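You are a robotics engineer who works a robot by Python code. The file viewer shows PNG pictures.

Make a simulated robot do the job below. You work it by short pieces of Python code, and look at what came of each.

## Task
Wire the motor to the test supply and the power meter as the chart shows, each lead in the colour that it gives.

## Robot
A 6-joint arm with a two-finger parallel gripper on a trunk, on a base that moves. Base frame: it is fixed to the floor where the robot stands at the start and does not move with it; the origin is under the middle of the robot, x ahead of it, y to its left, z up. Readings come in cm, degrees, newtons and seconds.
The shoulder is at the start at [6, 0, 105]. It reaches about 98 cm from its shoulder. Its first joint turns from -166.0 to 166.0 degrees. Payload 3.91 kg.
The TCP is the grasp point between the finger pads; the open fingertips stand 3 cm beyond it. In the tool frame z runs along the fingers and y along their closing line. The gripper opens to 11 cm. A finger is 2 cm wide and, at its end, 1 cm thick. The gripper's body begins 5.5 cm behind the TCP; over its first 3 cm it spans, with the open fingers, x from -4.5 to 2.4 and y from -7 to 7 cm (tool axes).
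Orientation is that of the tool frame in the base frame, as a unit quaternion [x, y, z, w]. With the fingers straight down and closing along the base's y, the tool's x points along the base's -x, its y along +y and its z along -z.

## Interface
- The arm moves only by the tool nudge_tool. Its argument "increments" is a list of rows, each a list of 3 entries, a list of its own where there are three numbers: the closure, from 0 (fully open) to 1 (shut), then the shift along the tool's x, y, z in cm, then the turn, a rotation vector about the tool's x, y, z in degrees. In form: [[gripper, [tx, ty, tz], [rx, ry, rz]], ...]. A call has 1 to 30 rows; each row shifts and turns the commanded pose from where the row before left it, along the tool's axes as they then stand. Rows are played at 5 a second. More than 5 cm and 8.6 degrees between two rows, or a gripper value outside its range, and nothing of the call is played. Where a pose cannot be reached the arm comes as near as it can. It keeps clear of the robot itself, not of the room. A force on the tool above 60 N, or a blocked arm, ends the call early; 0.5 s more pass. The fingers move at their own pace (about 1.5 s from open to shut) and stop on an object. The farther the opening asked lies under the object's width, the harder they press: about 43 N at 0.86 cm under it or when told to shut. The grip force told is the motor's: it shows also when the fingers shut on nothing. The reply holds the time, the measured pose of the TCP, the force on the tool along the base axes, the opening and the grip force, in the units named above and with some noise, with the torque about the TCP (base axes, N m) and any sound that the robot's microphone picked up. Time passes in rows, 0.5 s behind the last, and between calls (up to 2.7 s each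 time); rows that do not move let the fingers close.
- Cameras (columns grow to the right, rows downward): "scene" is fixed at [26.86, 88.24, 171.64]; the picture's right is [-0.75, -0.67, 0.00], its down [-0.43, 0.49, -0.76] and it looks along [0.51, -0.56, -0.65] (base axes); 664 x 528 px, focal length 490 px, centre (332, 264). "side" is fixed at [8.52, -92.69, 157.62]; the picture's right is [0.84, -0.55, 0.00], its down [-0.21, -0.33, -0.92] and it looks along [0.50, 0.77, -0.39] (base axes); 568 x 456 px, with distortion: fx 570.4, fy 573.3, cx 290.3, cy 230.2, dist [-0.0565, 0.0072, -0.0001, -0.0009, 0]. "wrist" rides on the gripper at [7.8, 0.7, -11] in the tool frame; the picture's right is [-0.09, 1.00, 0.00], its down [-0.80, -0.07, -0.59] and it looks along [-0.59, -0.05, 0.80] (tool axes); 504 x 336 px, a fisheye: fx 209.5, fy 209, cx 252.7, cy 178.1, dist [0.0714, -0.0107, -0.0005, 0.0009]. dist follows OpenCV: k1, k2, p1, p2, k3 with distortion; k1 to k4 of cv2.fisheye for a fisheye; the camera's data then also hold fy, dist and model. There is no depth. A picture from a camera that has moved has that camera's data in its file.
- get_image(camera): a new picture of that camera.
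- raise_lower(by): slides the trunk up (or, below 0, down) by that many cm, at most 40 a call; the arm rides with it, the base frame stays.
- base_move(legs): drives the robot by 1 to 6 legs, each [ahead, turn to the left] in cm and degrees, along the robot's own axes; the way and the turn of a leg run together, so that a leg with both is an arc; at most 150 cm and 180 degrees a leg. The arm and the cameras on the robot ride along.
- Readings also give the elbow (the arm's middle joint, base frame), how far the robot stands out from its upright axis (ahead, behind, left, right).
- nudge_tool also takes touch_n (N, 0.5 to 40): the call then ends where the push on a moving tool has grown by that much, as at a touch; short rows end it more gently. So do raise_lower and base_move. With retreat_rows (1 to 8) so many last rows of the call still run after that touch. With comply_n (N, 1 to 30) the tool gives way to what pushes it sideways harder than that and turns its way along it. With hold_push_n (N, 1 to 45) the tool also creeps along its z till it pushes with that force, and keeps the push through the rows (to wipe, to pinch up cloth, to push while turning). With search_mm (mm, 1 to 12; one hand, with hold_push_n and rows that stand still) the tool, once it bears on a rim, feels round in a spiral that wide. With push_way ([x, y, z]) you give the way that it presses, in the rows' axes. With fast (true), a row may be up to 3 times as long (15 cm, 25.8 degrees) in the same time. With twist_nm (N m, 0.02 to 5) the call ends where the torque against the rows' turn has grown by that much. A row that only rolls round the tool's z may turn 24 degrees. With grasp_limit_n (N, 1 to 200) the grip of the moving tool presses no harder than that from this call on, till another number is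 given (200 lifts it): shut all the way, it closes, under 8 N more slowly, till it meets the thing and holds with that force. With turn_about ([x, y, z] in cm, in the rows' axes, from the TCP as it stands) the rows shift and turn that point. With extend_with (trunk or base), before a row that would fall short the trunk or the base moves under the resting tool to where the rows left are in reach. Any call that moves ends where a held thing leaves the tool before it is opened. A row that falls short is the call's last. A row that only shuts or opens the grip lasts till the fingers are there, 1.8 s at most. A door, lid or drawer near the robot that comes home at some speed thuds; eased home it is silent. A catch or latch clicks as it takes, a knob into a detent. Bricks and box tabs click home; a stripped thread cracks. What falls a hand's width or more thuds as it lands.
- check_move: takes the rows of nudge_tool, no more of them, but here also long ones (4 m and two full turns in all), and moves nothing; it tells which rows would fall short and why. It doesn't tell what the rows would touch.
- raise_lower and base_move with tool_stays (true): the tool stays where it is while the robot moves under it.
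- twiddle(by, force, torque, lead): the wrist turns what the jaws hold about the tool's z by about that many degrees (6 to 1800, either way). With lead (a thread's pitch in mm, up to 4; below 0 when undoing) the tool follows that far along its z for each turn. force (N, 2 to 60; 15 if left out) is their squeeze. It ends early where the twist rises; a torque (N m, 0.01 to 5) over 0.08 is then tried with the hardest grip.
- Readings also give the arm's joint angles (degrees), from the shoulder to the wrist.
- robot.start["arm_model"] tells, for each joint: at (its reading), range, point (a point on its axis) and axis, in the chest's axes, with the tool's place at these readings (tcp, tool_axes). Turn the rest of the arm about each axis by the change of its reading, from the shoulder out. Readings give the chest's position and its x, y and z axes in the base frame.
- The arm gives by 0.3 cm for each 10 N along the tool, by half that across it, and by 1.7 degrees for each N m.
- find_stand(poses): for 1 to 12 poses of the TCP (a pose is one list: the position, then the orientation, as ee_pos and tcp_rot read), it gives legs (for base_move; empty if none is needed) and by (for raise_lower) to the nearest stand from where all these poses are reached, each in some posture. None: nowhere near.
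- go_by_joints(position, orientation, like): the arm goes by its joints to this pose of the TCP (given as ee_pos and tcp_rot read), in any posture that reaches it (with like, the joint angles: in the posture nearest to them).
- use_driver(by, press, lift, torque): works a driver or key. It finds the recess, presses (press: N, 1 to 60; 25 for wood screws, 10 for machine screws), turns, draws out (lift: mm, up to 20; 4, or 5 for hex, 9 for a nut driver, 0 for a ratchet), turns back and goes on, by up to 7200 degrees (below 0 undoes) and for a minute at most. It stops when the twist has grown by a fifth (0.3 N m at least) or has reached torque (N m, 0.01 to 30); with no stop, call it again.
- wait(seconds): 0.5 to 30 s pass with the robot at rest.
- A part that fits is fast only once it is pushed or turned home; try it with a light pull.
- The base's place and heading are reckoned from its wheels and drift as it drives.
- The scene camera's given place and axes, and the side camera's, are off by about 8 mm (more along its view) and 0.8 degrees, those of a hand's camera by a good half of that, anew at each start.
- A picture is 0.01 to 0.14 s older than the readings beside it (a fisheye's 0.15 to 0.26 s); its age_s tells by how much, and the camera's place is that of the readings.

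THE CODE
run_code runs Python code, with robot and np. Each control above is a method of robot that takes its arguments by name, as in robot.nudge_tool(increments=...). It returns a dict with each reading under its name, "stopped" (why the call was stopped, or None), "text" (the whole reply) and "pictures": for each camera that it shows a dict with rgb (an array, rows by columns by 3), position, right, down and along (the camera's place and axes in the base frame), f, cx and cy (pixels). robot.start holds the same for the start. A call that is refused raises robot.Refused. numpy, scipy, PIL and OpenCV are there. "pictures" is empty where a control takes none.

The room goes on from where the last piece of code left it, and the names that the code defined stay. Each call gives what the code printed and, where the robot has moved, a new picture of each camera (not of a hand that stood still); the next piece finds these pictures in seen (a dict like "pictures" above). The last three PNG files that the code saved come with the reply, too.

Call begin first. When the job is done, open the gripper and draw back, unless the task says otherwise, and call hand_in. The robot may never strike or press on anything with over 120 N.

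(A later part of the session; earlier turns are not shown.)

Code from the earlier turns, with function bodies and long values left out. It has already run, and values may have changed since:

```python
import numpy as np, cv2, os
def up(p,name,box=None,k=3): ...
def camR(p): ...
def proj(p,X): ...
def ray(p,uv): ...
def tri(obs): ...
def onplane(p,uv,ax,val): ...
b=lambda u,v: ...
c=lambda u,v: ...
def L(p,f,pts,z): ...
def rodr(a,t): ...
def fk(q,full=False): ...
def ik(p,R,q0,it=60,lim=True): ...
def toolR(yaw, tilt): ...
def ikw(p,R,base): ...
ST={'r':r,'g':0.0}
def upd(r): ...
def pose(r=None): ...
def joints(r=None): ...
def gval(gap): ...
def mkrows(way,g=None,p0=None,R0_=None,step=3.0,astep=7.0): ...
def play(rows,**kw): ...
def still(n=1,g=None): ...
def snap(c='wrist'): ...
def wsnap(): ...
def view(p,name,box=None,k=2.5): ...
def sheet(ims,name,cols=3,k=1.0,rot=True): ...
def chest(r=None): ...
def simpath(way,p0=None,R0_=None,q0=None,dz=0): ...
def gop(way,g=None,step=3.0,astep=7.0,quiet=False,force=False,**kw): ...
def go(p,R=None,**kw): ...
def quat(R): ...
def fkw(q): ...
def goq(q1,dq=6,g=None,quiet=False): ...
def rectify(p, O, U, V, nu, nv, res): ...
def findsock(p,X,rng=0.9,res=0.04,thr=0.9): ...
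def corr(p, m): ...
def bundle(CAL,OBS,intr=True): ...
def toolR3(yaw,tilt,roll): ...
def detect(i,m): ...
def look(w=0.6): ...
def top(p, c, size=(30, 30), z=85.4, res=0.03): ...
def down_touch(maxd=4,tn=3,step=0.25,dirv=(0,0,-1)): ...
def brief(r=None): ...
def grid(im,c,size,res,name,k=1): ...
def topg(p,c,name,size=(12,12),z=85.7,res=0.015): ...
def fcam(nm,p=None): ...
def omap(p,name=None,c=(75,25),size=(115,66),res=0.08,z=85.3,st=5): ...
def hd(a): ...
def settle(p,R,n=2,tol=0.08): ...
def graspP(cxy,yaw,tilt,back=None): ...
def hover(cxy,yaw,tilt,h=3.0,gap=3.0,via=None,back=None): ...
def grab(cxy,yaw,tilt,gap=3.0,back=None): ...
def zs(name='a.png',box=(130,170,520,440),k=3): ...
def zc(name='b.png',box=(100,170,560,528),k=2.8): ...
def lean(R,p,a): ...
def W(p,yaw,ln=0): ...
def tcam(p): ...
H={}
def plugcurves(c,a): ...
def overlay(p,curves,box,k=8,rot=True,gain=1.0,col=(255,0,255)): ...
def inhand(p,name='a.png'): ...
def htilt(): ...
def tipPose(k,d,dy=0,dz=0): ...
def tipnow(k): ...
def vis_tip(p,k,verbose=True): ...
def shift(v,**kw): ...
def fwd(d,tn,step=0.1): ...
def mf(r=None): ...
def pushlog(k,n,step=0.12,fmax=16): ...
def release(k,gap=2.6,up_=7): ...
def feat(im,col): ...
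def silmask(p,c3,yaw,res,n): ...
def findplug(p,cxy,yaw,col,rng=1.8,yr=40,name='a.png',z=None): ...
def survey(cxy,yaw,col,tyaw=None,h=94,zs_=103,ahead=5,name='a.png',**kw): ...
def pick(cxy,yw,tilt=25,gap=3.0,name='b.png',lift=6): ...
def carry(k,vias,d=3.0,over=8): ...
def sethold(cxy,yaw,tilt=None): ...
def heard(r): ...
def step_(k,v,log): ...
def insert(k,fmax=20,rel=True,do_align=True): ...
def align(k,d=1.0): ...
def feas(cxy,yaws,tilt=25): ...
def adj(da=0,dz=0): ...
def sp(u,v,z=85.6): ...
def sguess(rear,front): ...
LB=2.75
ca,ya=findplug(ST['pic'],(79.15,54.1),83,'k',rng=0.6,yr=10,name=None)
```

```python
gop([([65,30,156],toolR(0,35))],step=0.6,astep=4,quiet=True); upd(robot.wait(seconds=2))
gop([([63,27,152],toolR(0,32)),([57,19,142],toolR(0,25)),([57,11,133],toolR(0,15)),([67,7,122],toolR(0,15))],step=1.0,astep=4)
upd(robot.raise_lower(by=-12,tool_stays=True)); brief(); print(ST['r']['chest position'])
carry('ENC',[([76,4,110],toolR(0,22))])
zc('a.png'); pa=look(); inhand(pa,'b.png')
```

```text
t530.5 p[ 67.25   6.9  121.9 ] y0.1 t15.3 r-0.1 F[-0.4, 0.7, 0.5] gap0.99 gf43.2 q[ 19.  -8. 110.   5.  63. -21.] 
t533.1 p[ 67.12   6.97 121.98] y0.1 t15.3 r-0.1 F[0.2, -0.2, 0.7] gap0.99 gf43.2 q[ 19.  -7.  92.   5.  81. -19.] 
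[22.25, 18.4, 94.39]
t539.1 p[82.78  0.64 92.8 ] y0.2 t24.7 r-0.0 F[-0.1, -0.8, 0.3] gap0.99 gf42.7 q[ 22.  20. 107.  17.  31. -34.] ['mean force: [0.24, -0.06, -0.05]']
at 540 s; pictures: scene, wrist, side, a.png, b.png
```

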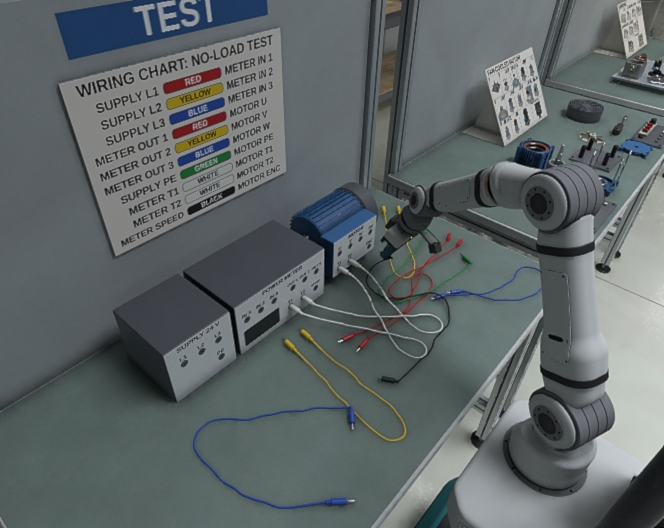

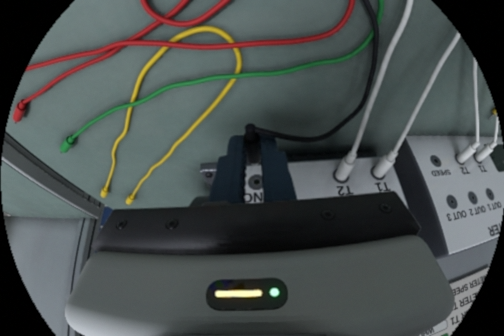

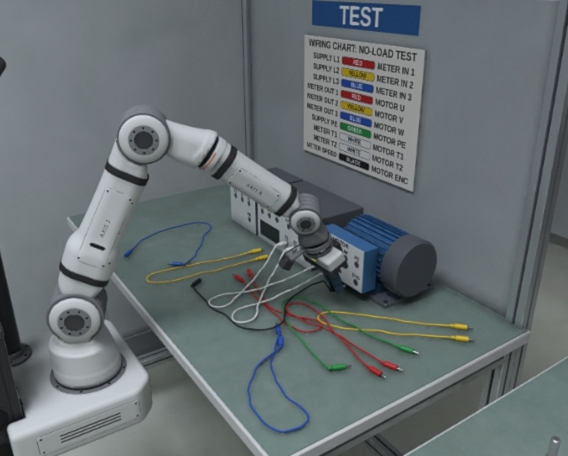

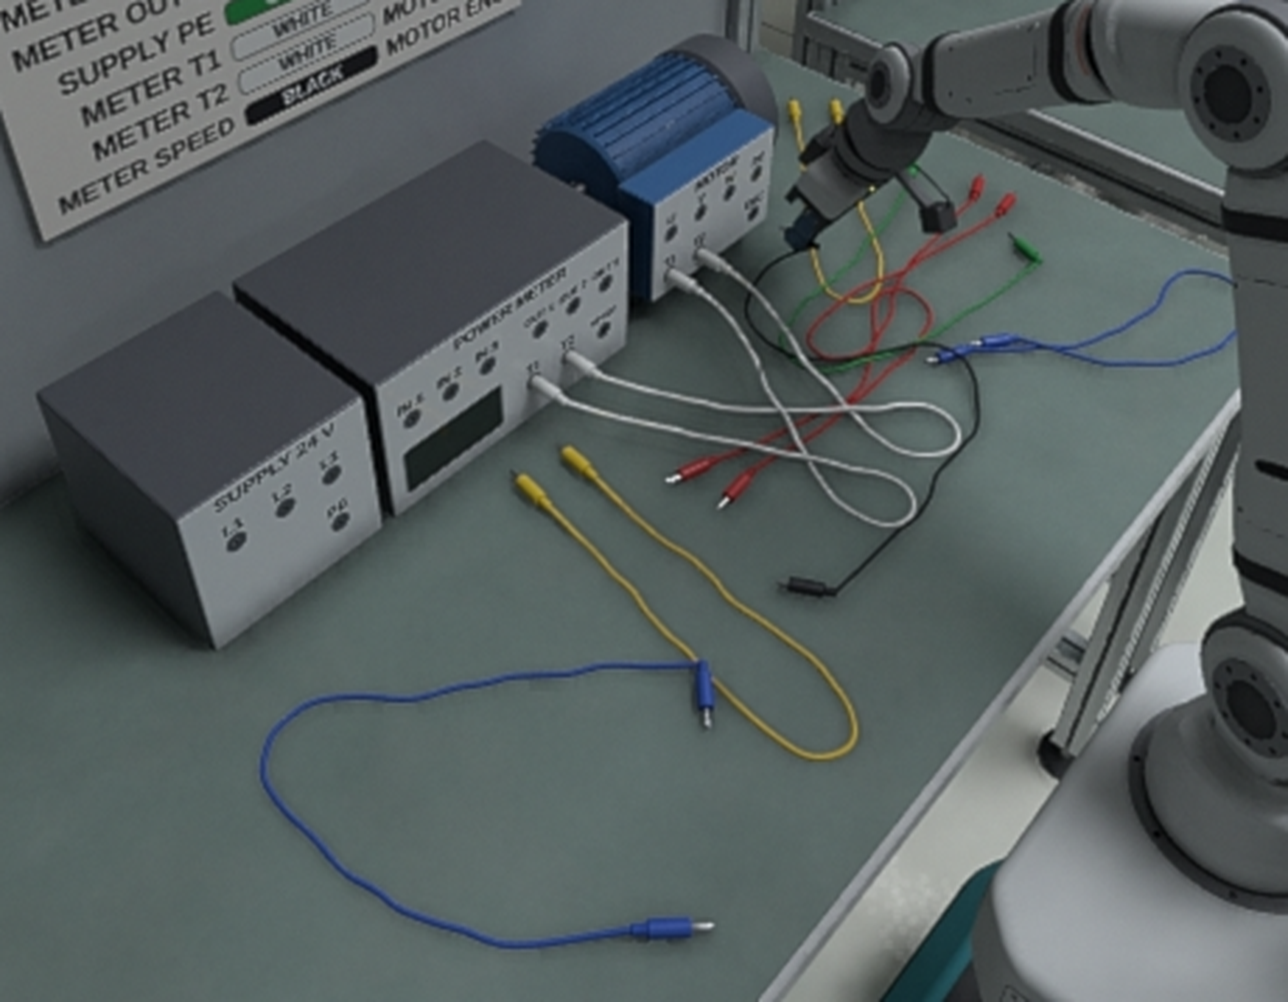

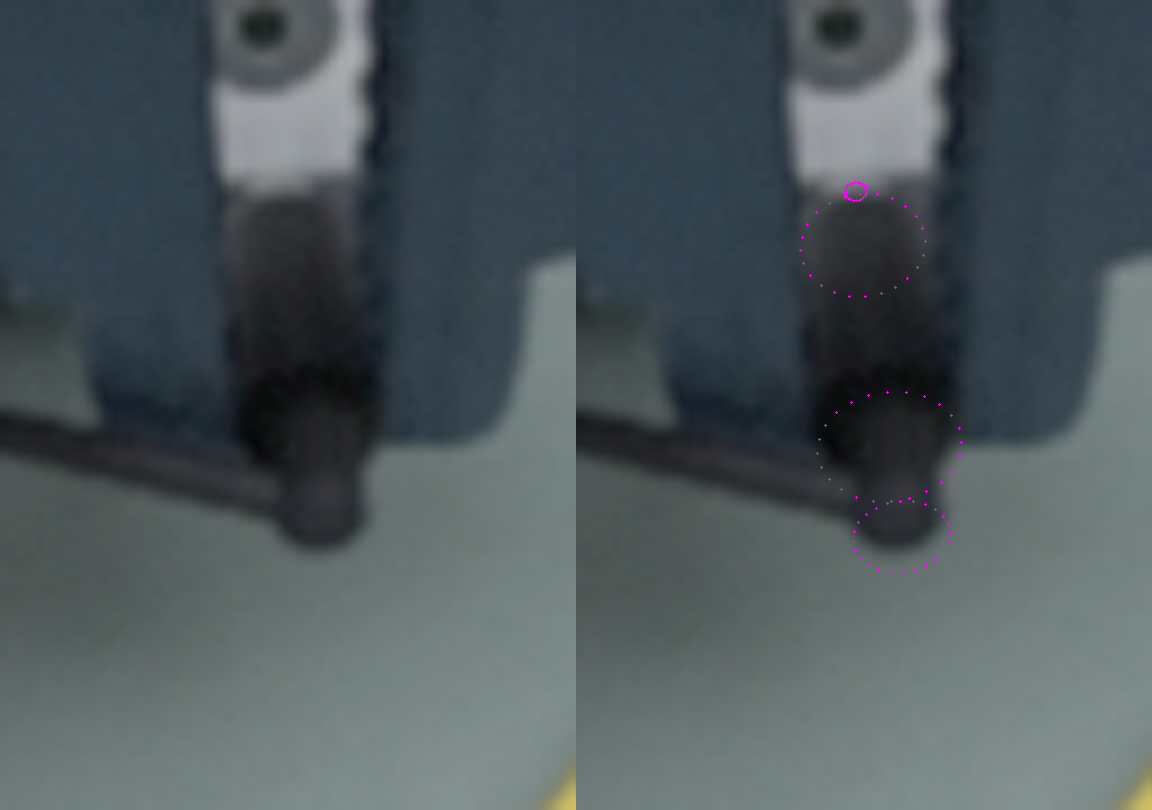

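```python
def pitchhold(deg):
    # nose down by deg, about the front face's centre
    f=H['c']+H['a']*LB/2; t=np.radians(htilt()+deg); H['a']=np.array([-np.cos(t),0,np.sin(t)]); H['c']=f-H['a']*LB/2; print('tilt',htilt())
pitchhold(4); inhand(pa,'a.png')
ok=insert('ENC')
pa=look(); view(pa,'b.png',(100,0,400,200),3)
```

```text
tilt 29.000000000000004
seen [] tip off [-0.98 -0.02  0.05]
first [ 0.24  0.04 -0.17] [-3.1 -1.2 -0.2] [] stopped=False | 0.33:-5,-2,1 | 0.49:-8,-2,0 | 0.60:-11,-1,0 | 0.89:-8,-1,0 | 0.93:-10,0,1heard: snap | 0.93:-14,0,0
pull 0.93:-8,-0,1 | 0.93:-4,0,0 | 0.93:-0,0,1 | 0.92:2,-2,1 | 0.92:0,-0,1
SEATED ENC 0.93
t557.9 p[ 83.66   0.45 102.45] y0.6 t29.1 r-0.1 F[-0.3, 0.2, 0.3] gap2.64 gf0.1 q[ 22.  14. 100.  17.  40. -33.]
at 559 s; pictures: scene, wrist, side, a.png, b.png
```

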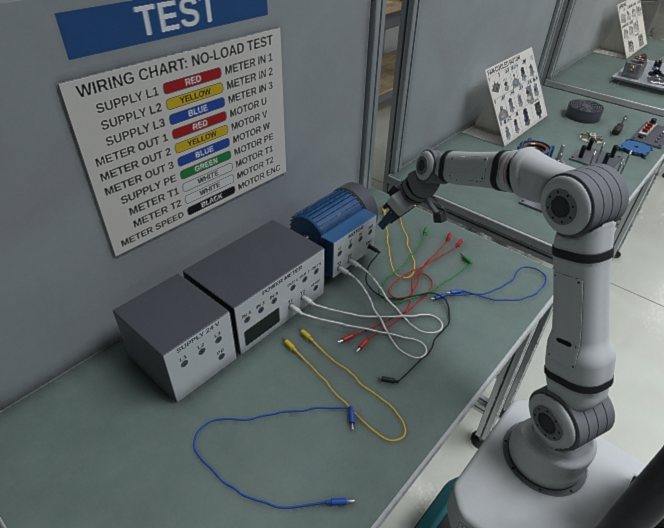

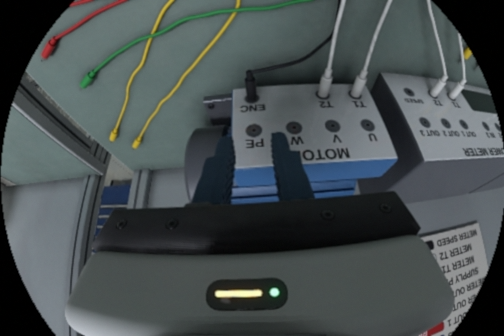

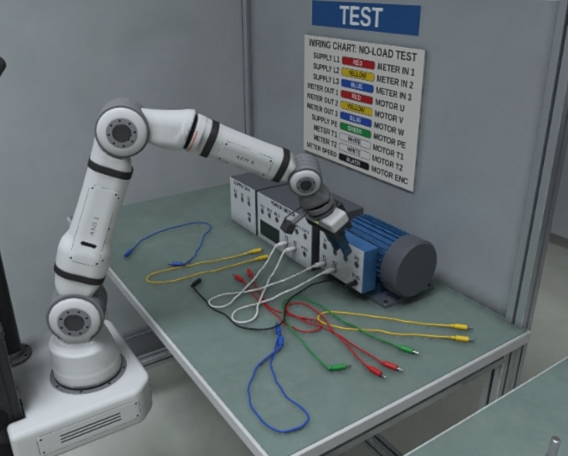

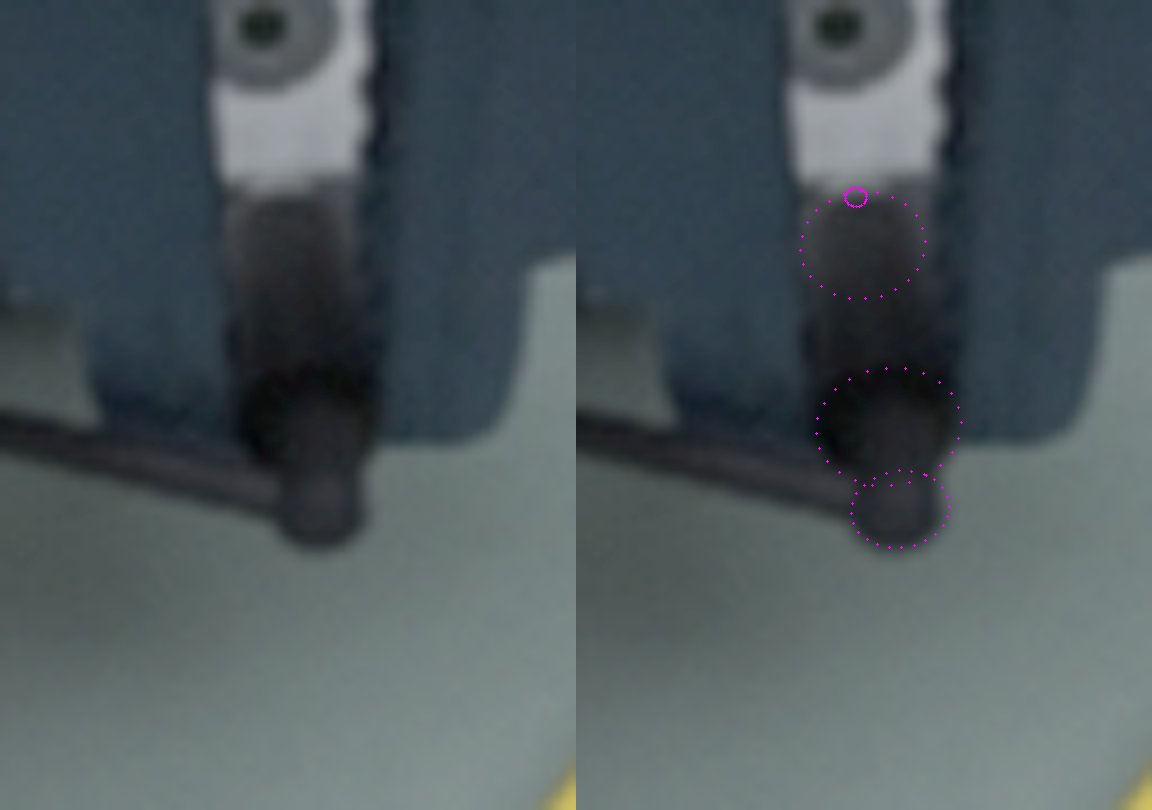

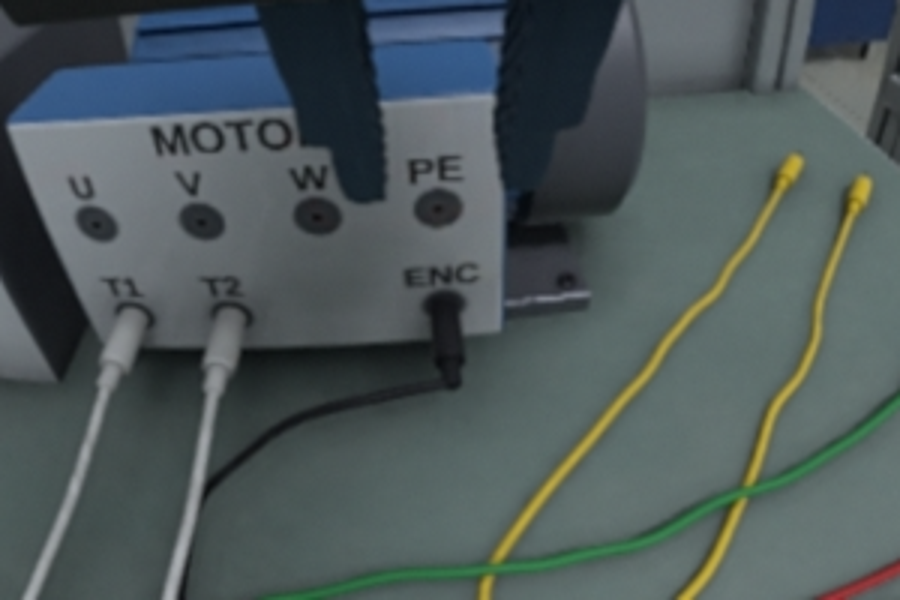

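```python
c0,y0=sguess((818,589),(792,585));print(c0,y0)
c1,y1=survey(c0,y0,'k',zs_=106); feas(c1,[y1])
```

```text
[60.59 30.09] 31.723670606185447
t563.6 p[64.83 32.56 94.11] y31.8 t0.2 r0.3 F[0.1, -0.4, 0.7] gap6.06 gf0.1 q[-20.   5. 122.   0.  53. -11.] ['mean force: [-0.14, -0.04, -0.05]']
plug [60.71 29.93] yaw 28.7 score 32.1
28.723670606185447 [-15.  -6. 147.  26.  13. -37.] 0.107
at 564 s; pictures: scene, wrist, side, a.png
```

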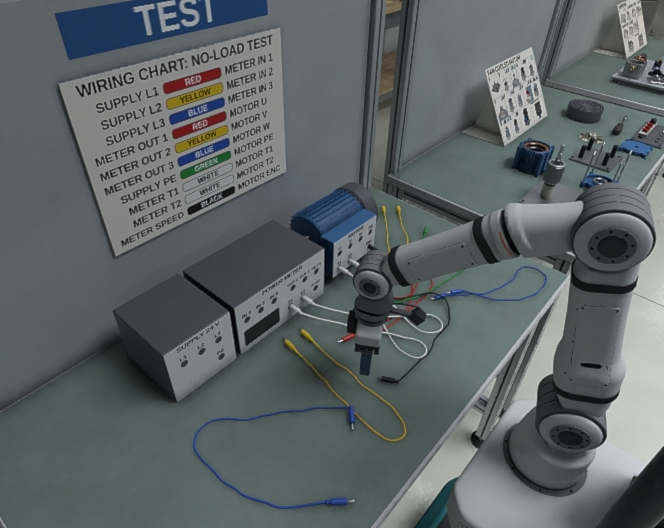

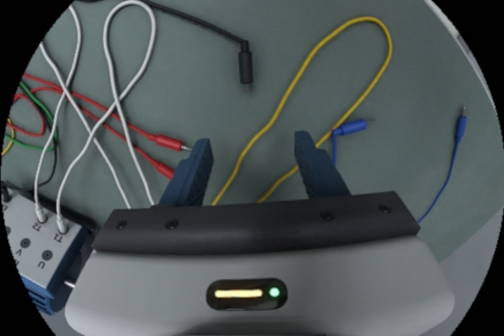

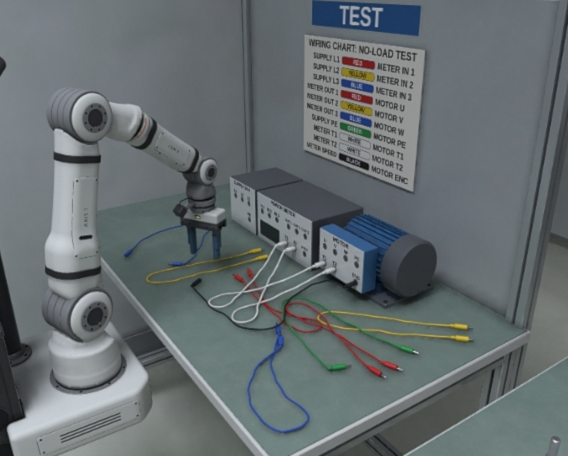

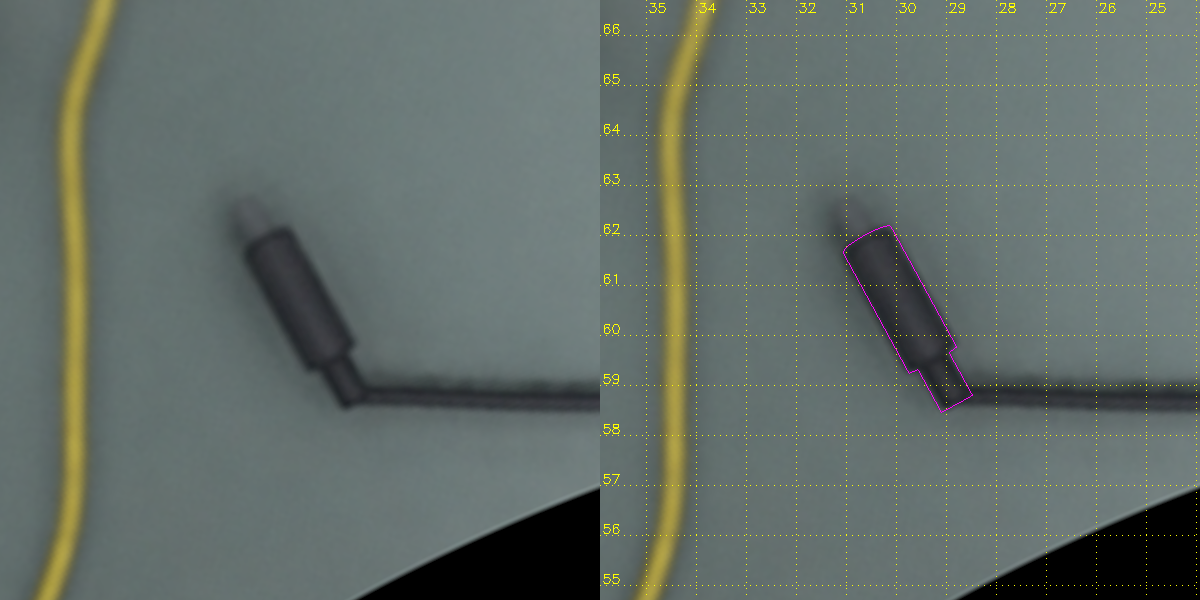

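```python
p,R=graspP(c1,y1,25)
for dz in(-5,-8,-10): print(dz,simpath([(p+[0,0,5],R),(p,R)],dz=dz))
```

```text
-5 {'ok': False, 'err': np.float64(0.0), 'margin': np.float64(1.3), 'q6min': np.float64(23.0), 'qend': array([-15., -13., 146.,  14.,  23., -25.])}
-8 {'ok': True, 'err': np.float64(0.0), 'margin': np.float64(4.3), 'q6min': np.float64(29.1), 'qend': array([-15., -16., 143.,  11.,  29., -22.])}
-10 {'ok': True, 'err': np.float64(0.0), 'margin': np.float64(6.4), 'q6min': np.float64(33.0), 'qend': array([-15., -18., 141.,  10.,  33., -20.])}
at 564 s; pictures: none, as the robot has not moved
```

```python
upd(robot.raise_lower(by=-8,tool_stays=True)); brief(); print(ST['r']['chest position'])
pick(c1,y1,lift=6)
go([66,24,104],toolR(10,20),step=1.2,astep=4)
upd(robot.raise_lower(by=8,tool_stays=True)); brief(); print(ST['r']['chest position'])
zc('a.png')
```

```text
t565.5 p[64.76 32.6  94.26] y31.8 t0.2 r0.3 F[0.6, -0.6, 0.4] gap6.06 gf0.0 q[-20.   0. 114.   0.  66. -11.] 
[22.24, 18.44, 86.47]
t571.1 p[59.67 29.37 88.05] y28.4 t24.6 r-0.4 F[1.0, -0.5, 0.4] gap3.02 gf0.0 q[-16. -16. 142.  10.  29. -19.] ["stopped in row 7: the force on the tool changed by as much as was asked; the commanded pose now lies on the row's line, as far along as the tool got"]
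above table -0.07
t572.4 p[59.66 29.37 88.06] y28.4 t24.6 r-0.4 F[0.6, 0.4, 0.9] gap1.02 gf43.1 q[-16. -16. 142.  10.  29. -19.] ['mean force: [0.04, 0.32, 0.73]']
held centre [-0.01  0.    2.83] along 1.19 tilt 24.6
t574.6 p[59.52 29.34 94.16] y28.4 t24.6 r-0.4 F[-0.1, 0.0, -0.4] gap1.02 gf43.4 q[-16. -20. 136.   7.  41. -17.] ['mean force: [-0.22, 0.16, 0.09]']
t577.3 p[ 66.04  23.91 103.92] y10.3 t20.0 r0.2 F[0.6, 0.5, -0.3] gap1.02 gf43.3 q[ -7. -14. 114.   1.  60.  -3.] 
t579.2 p[ 66.09  23.95 103.89] y10.3 t20.0 r0.2 F[-0.3, 0.0, 0.2] gap1.02 gf42.8 q[ -7. -12. 125.   1.  47.  -3.] 
[22.28, 18.46, 94.25]
at 579 s; pictures: scene, wrist, side, b.png, a.png
```

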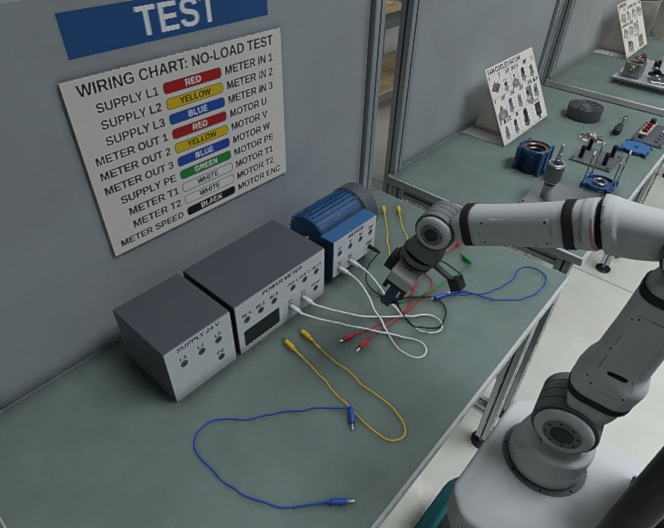

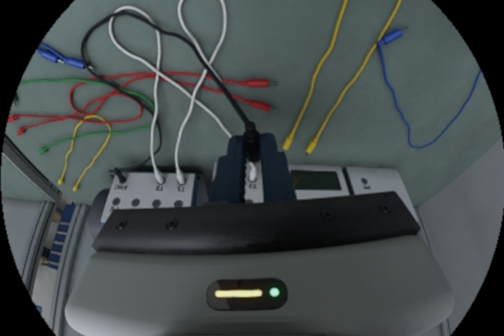

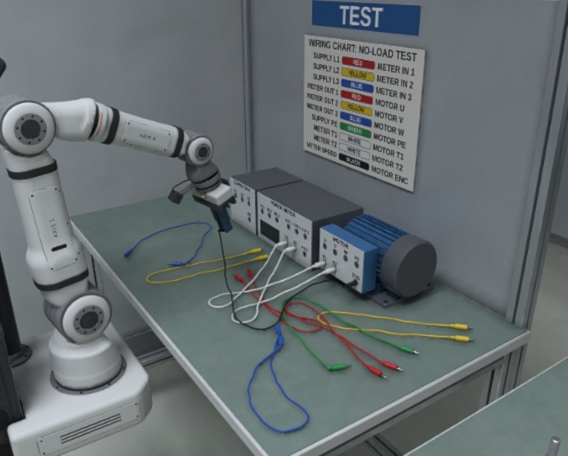

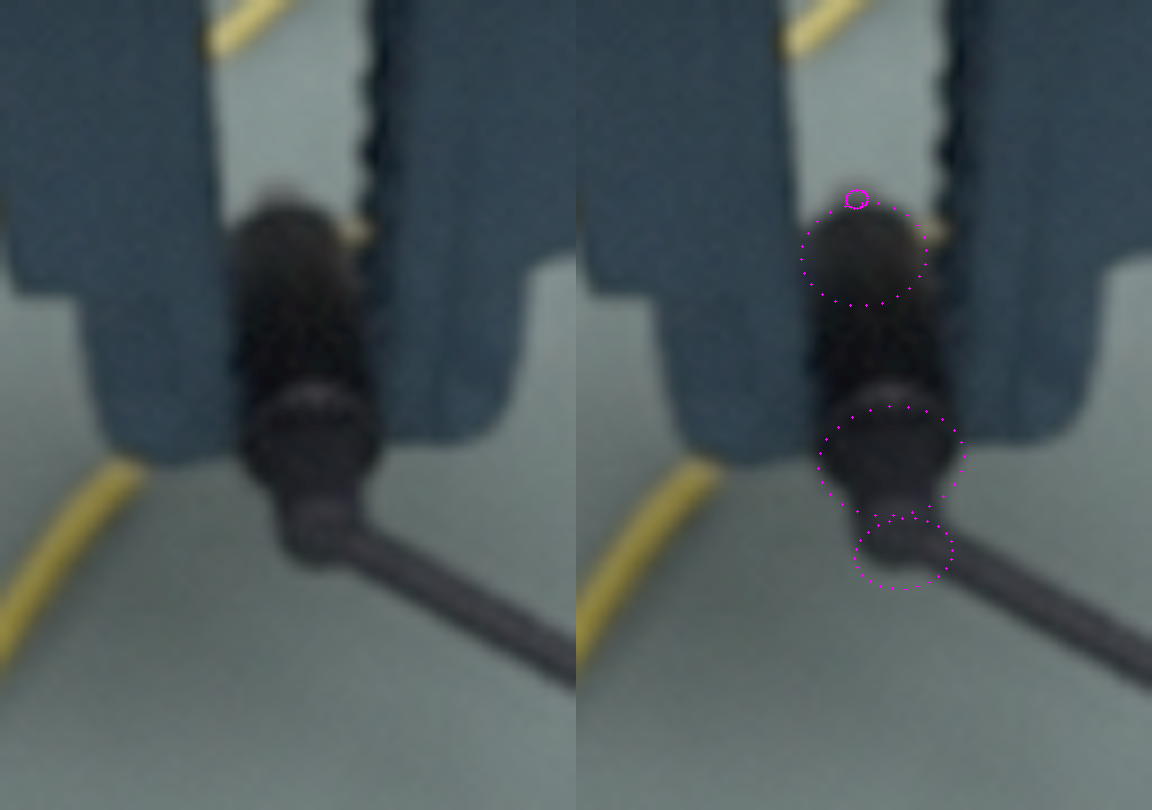

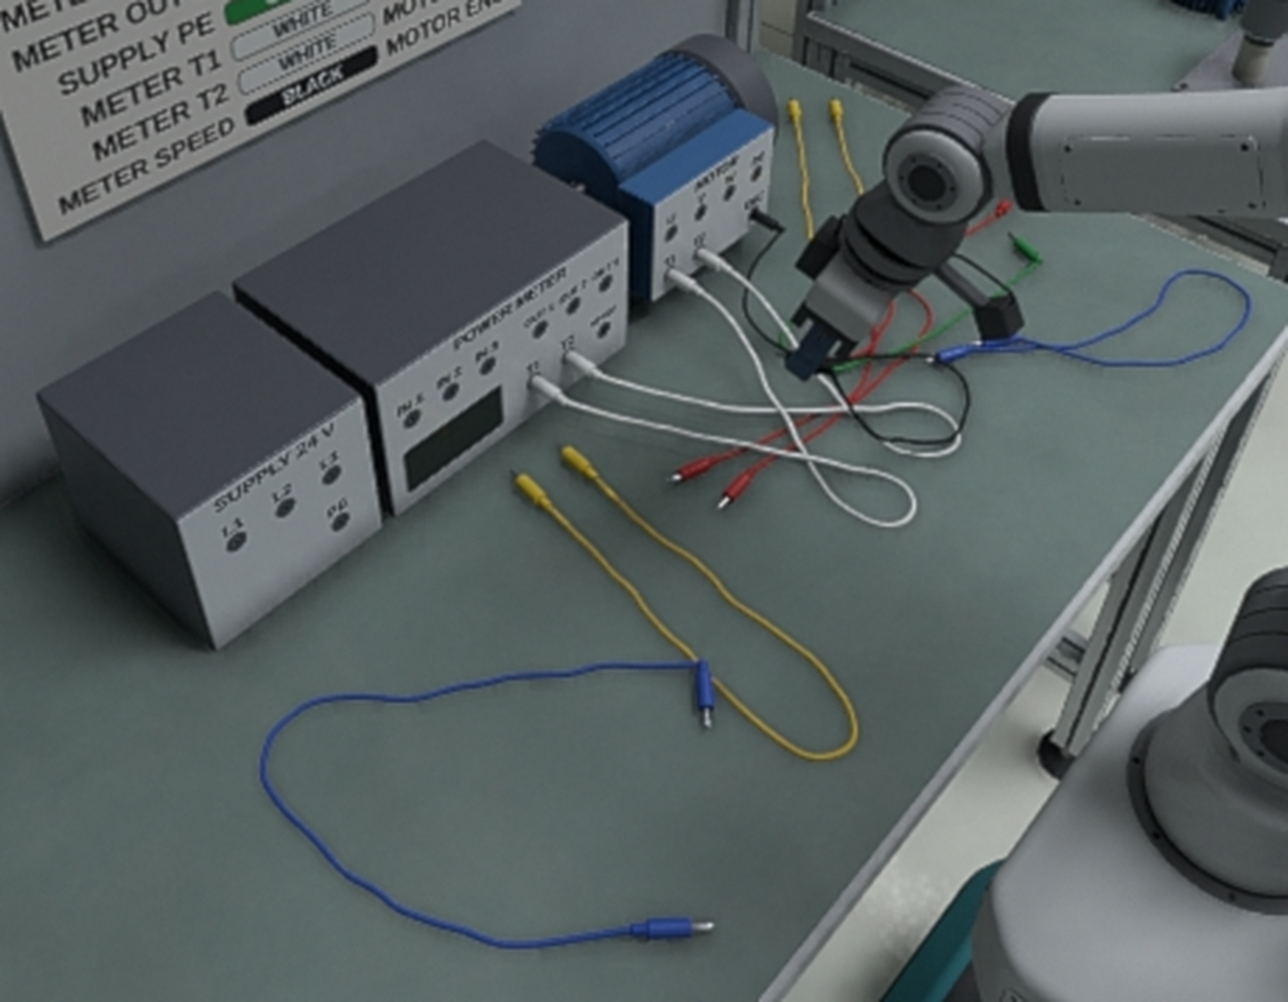

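```python
pitchhold(1.5); adj(0.05)
carry('SPEED',[],d=1.5,over=7)
ok=insert('SPEED')
pa=look(); view(pa,'b.png',(100,0,400,200),3); zc('a.png')
```

```text
tilt 26.099999999999998
t583.7 p[84.35 21.95 91.85] y0.4 t26.4 r0.1 F[-0.5, 0.3, 0.9] gap1.02 gf43.1 q[ -4.  18. 111.  -4.  24.   7.] ['mean force: [0.14, -0.16, -0.45]']
seen [] tip off [-0.88  0.11  0.01]
first [-0.01  0.18  0.03] [-0.5 -0.1 -0.7] [] stopped=True | 0.06:-2,-2,-1 | 0.20:-3,-1,-1 | 0.34:-5,-2,-1 | 0.41:-6,1,-1 | 0.46:-8,-1,-1 | 0.55:-11,-1,-1 | 0.75:-8,-1,1 | 0.95:-8,-1,1heard: snap | 0.94:-12,-1,1
pull 0.95:-8,-0,0 | 0.95:-5,-0,0 | 0.94:-1,0,1 | 0.94:-0,-0,1 | 0.94:3,-0,0 | 0.94:2,2,1
SEATED SPEED 0.94
t605.4 p[ 83.69  22.18 101.8 ] y0.6 t26.0 r-0.1 F[-0.4, -0.5, 1.2] gap2.66 gf0.0 q[ -4.  11. 104.  -3.  38.   6.]
at 606 s; pictures: scene, wrist, side, b.png, a.png
```

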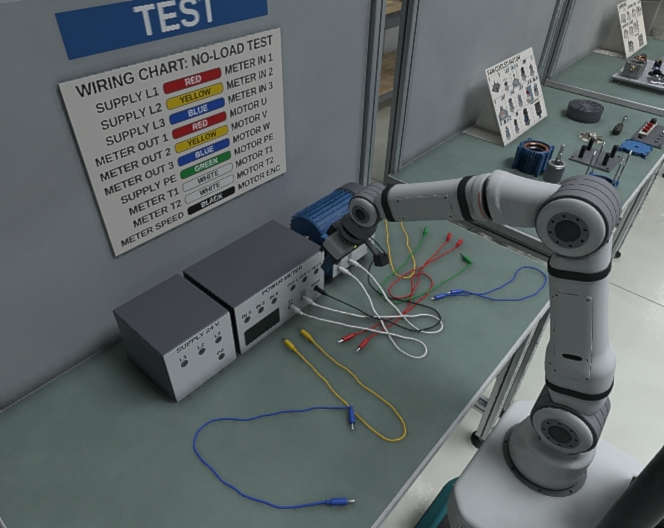

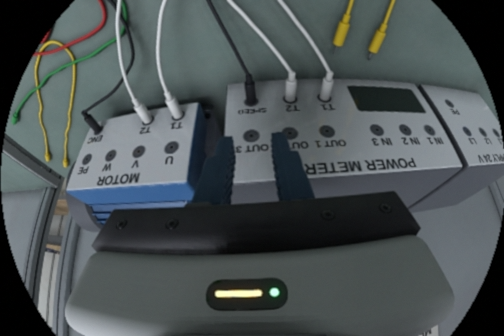

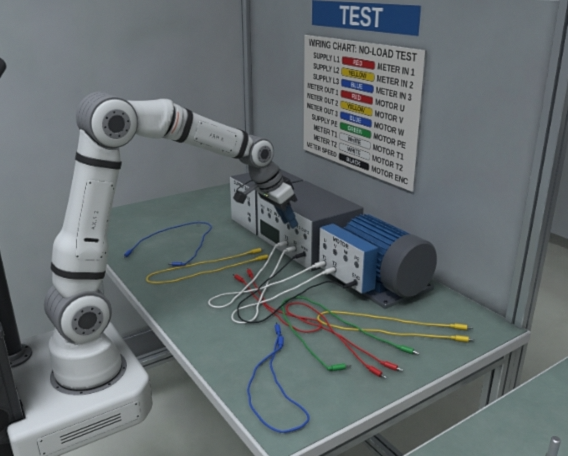

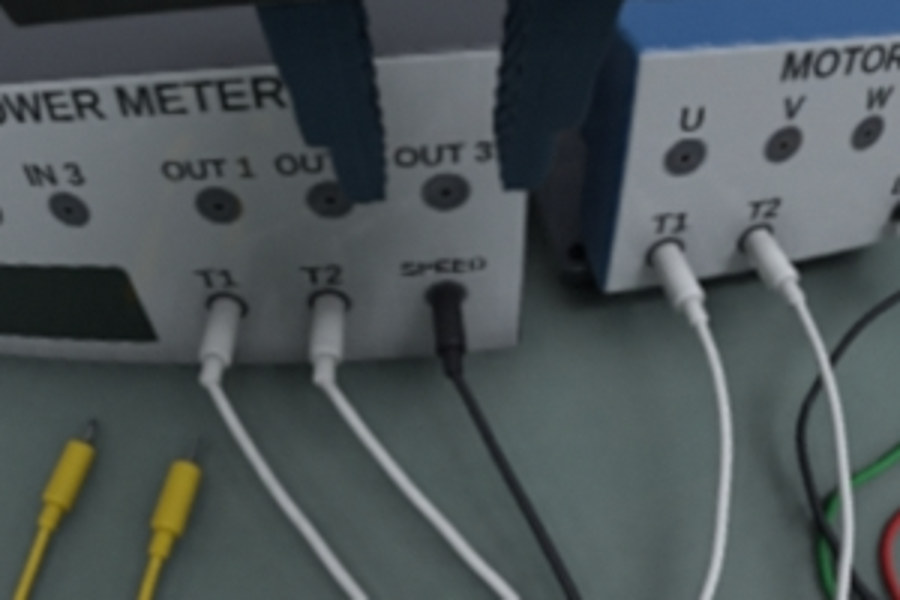

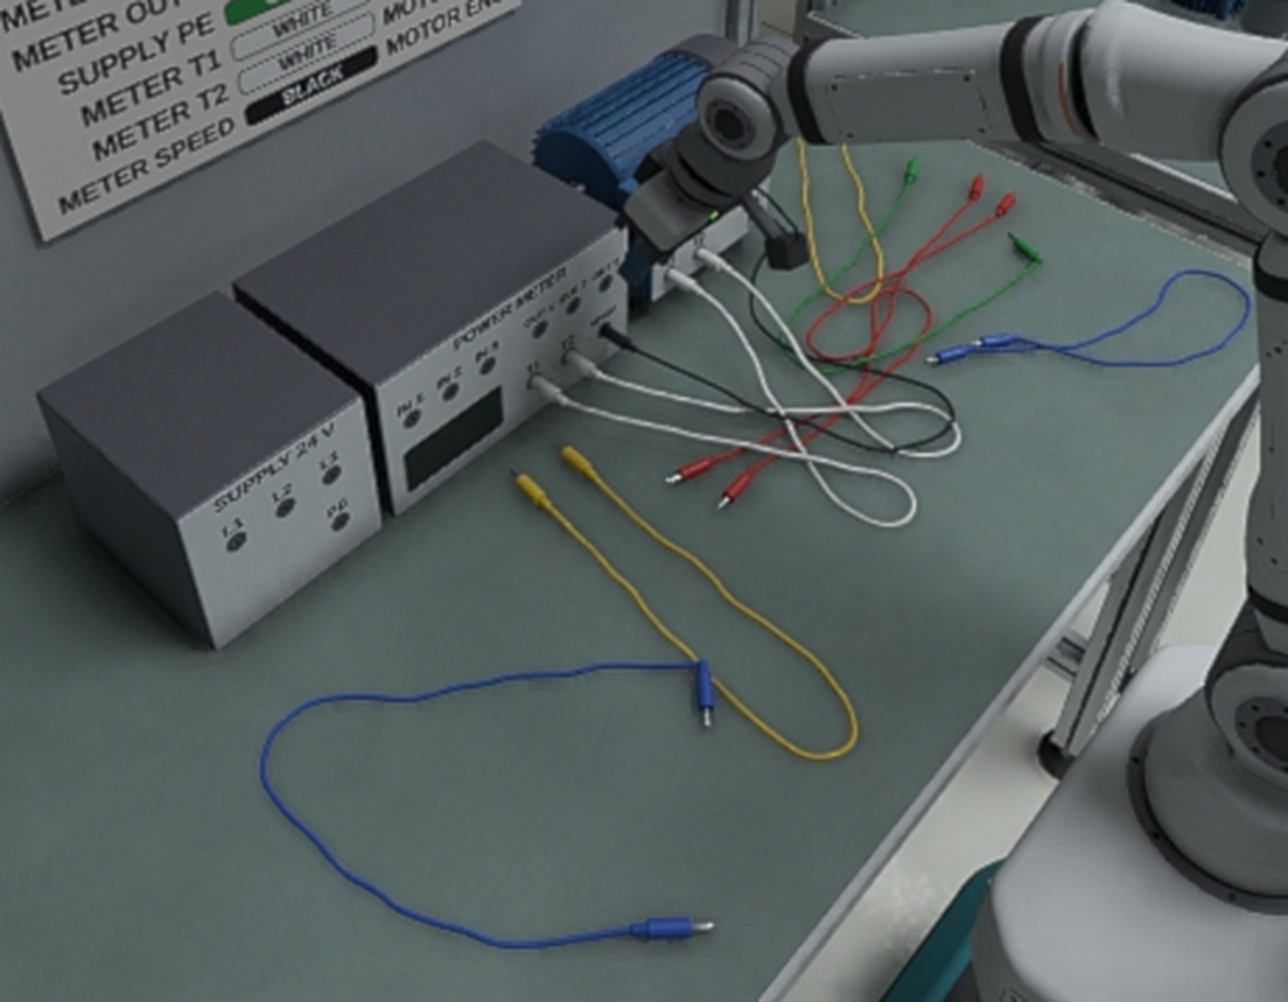

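```python
RB=0.6;LB=2.7;LP=1.25
c1,y1=survey((86,-22),-68,'g',zs_=106); feas(c1,[y1])
```

```text
Traceback (most recent call last):
  File "code57", line 3, in <module>
    c1,y1=survey((86,-22),-68,'g',zs_=106); feas(c1,[y1])
          ~~~~~~^^^^^^^^^^^^^^^^^^^^^^^^^^
  File "code33", line 32, in survey
    gop([([p0[0],p0[1],max(zz,p0[2])],None),([p[0],p[1],zz],R),(p,R)],g=gval(6),quiet=True)
    ~~~^^^^^^^^^^^^^^^^^^^^^^^^^^^^^^^^^^^^^^^^^^^^^^^^^^^^^^^^^^^^^^^^^^^^^^^^^^^^^^^^^^^^
  File "code8", line 19, in gop
    if not c_['ok'] and not force: raise RuntimeError('path not ok '+str(c_))
                                   ^^^^^^^^^^^^^^^^^^^^^^^^^^^^^^^^^^^^^^^^^^
RuntimeError: path not ok {'ok': False, 'err': np.float64(0.1367), 'margin': np.float64(0.0), 'q6min': np.float64(40.6), 'qend': array([ 38.,  71.,   8.,   0., 101.,  31.])}
at 606 s; pictures: none, as the robot has not moved
```

```python
def survey(cxy,yaw,col,tyaw=None,h=94,zs_=106,ahead=4,name='a.png',tilt=0,**kw):
    ty=yaw if tyaw is None else tyaw; p=np.array([cxy[0],cxy[1],h])+hd(ty)*ahead; R=toolR(ty,tilt); p0,_=pose()
    zz=max(zs_,h)
    gop([([p0[0],p0[1],max(zz,p0[2])],None),([p[0],p[1],zz],R),(p,R)],g=gval(6),quiet=True)
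    ST['pic']=look(0.8); brief(); return findplug(ST['pic'],cxy,yaw,col,name=name,**kw)
go([78,15,106],toolR(0,15),quiet=True)
upd(robot.raise_lower(by=6)); brief()
c1,y1=survey((86,-22),-68,'g',zs_=104,tilt=10,ahead=4); feas(c1,[y1])
```

```text
t608.7 p[ 78.07  14.94 111.87] y0.2 t15.2 r-0.0 F[0.0, -0.2, -1.1] gap2.66 gf0.1 q[  5.   6. 102.   2.  57.  -5.] 
t614.4 p[ 87.44 -25.86  93.86] y-68.2 t9.7 r0.0 F[-0.1, -0.2, -0.9] gap6.03 gf0.1 q[36. 53. 54. -6. 65. 35.] ['mean force: [-0.27, 0.22, 0.14]']
plug [ 85.36 -22.16] yaw -66.0 score 26.7
-66.0 [ 31.  43.  85. -26.  34.  55.] 0.0
at 614 s; pictures: scene, wrist, side, a.png
```

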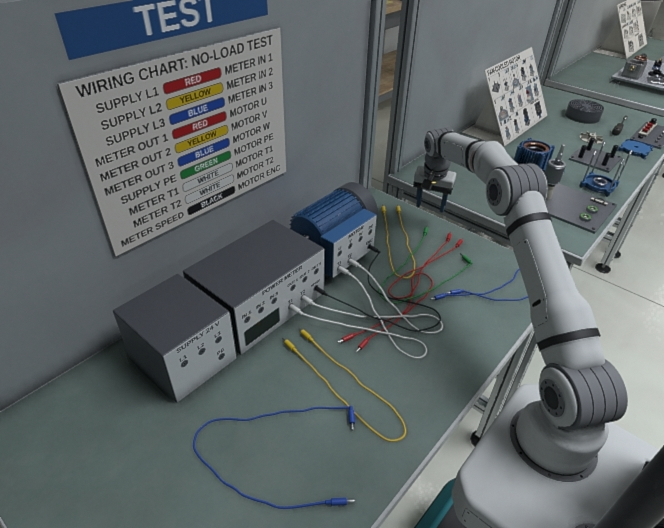

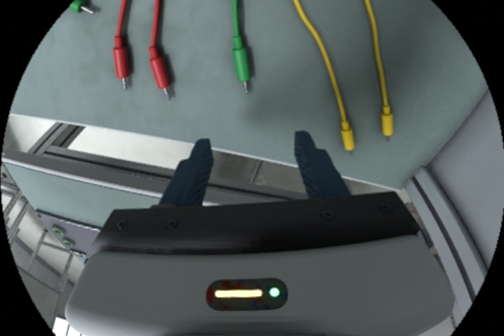

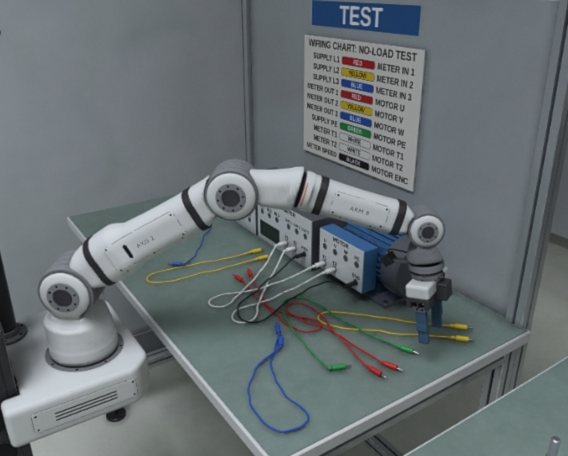

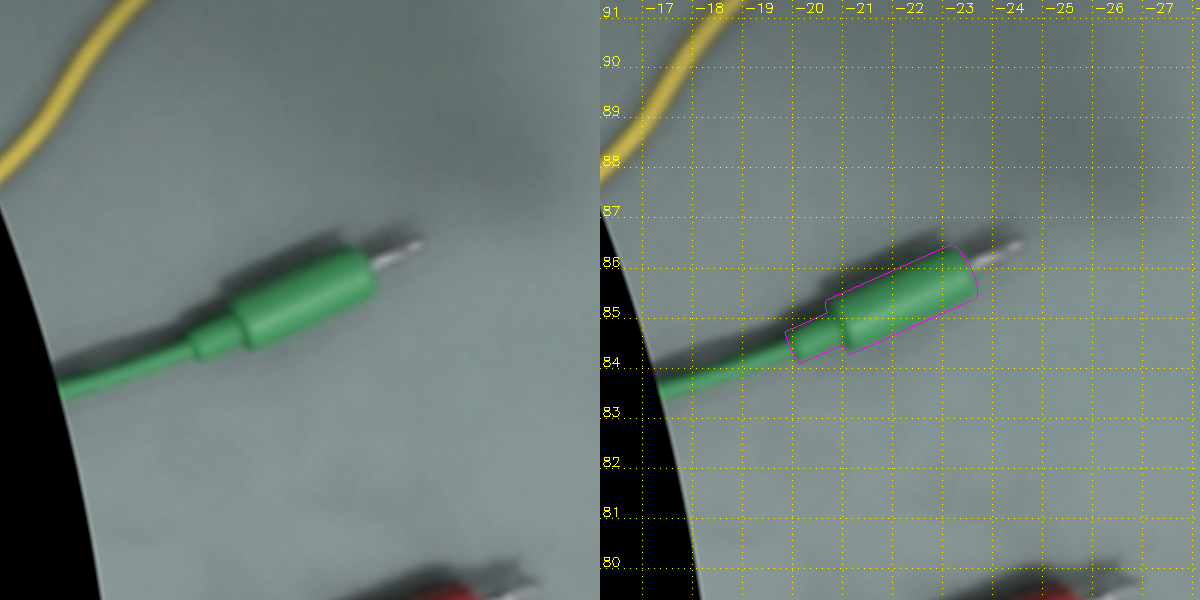

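```python
pick(c1,y1,lift=6)
gop([([82,-26,108],toolR(-60,25)),([74,-24,124],toolR(-45,25))],step=1.2,astep=4)
zs('a.png')
```

```text
t620.0 p[ 84.67 -20.84  88.14] y-66.0 t25.1 r-0.1 F[0.0, -0.7, 0.4] gap3.01 gf0.0 q[ 31.  43.  85. -26.  34.  55.] ["stopped in row 7: the force on the tool changed by as much as was asked; the commanded pose now lies on the row's line, as far along as the tool got"]
above table 0.02
t621.1 p[ 84.73 -20.97  88.22] y-65.9 t25.1 r0.0 F[0.6, 1.0, 1.2] gap1.06 gf42.6 q[ 31.  43.  85. -26.  34.  55.] ['mean force: [0.42, 0.37, 0.92]']
held centre [-0.15  0.    2.85] along 1.34 tilt 25.1
t623.3 p[ 84.69 -20.88  94.31] y-66.0 t25.0 r-0.1 F[0.4, 0.4, -0.9] gap1.06 gf42.7 q[ 31.  39.  83. -23.  40.  50.] ['mean force: [-0.12, 0.34, -0.1]']
t629.3 p[ 74.01 -24.16 123.85] y-44.9 t25.0 r-0.0 F[0.0, -0.1, 0.1] gap1.06 gf43.2 q[43. 20. 67. -1. 68.  2.]
at 630 s; pictures: scene, wrist, side, b.png, a.png
```

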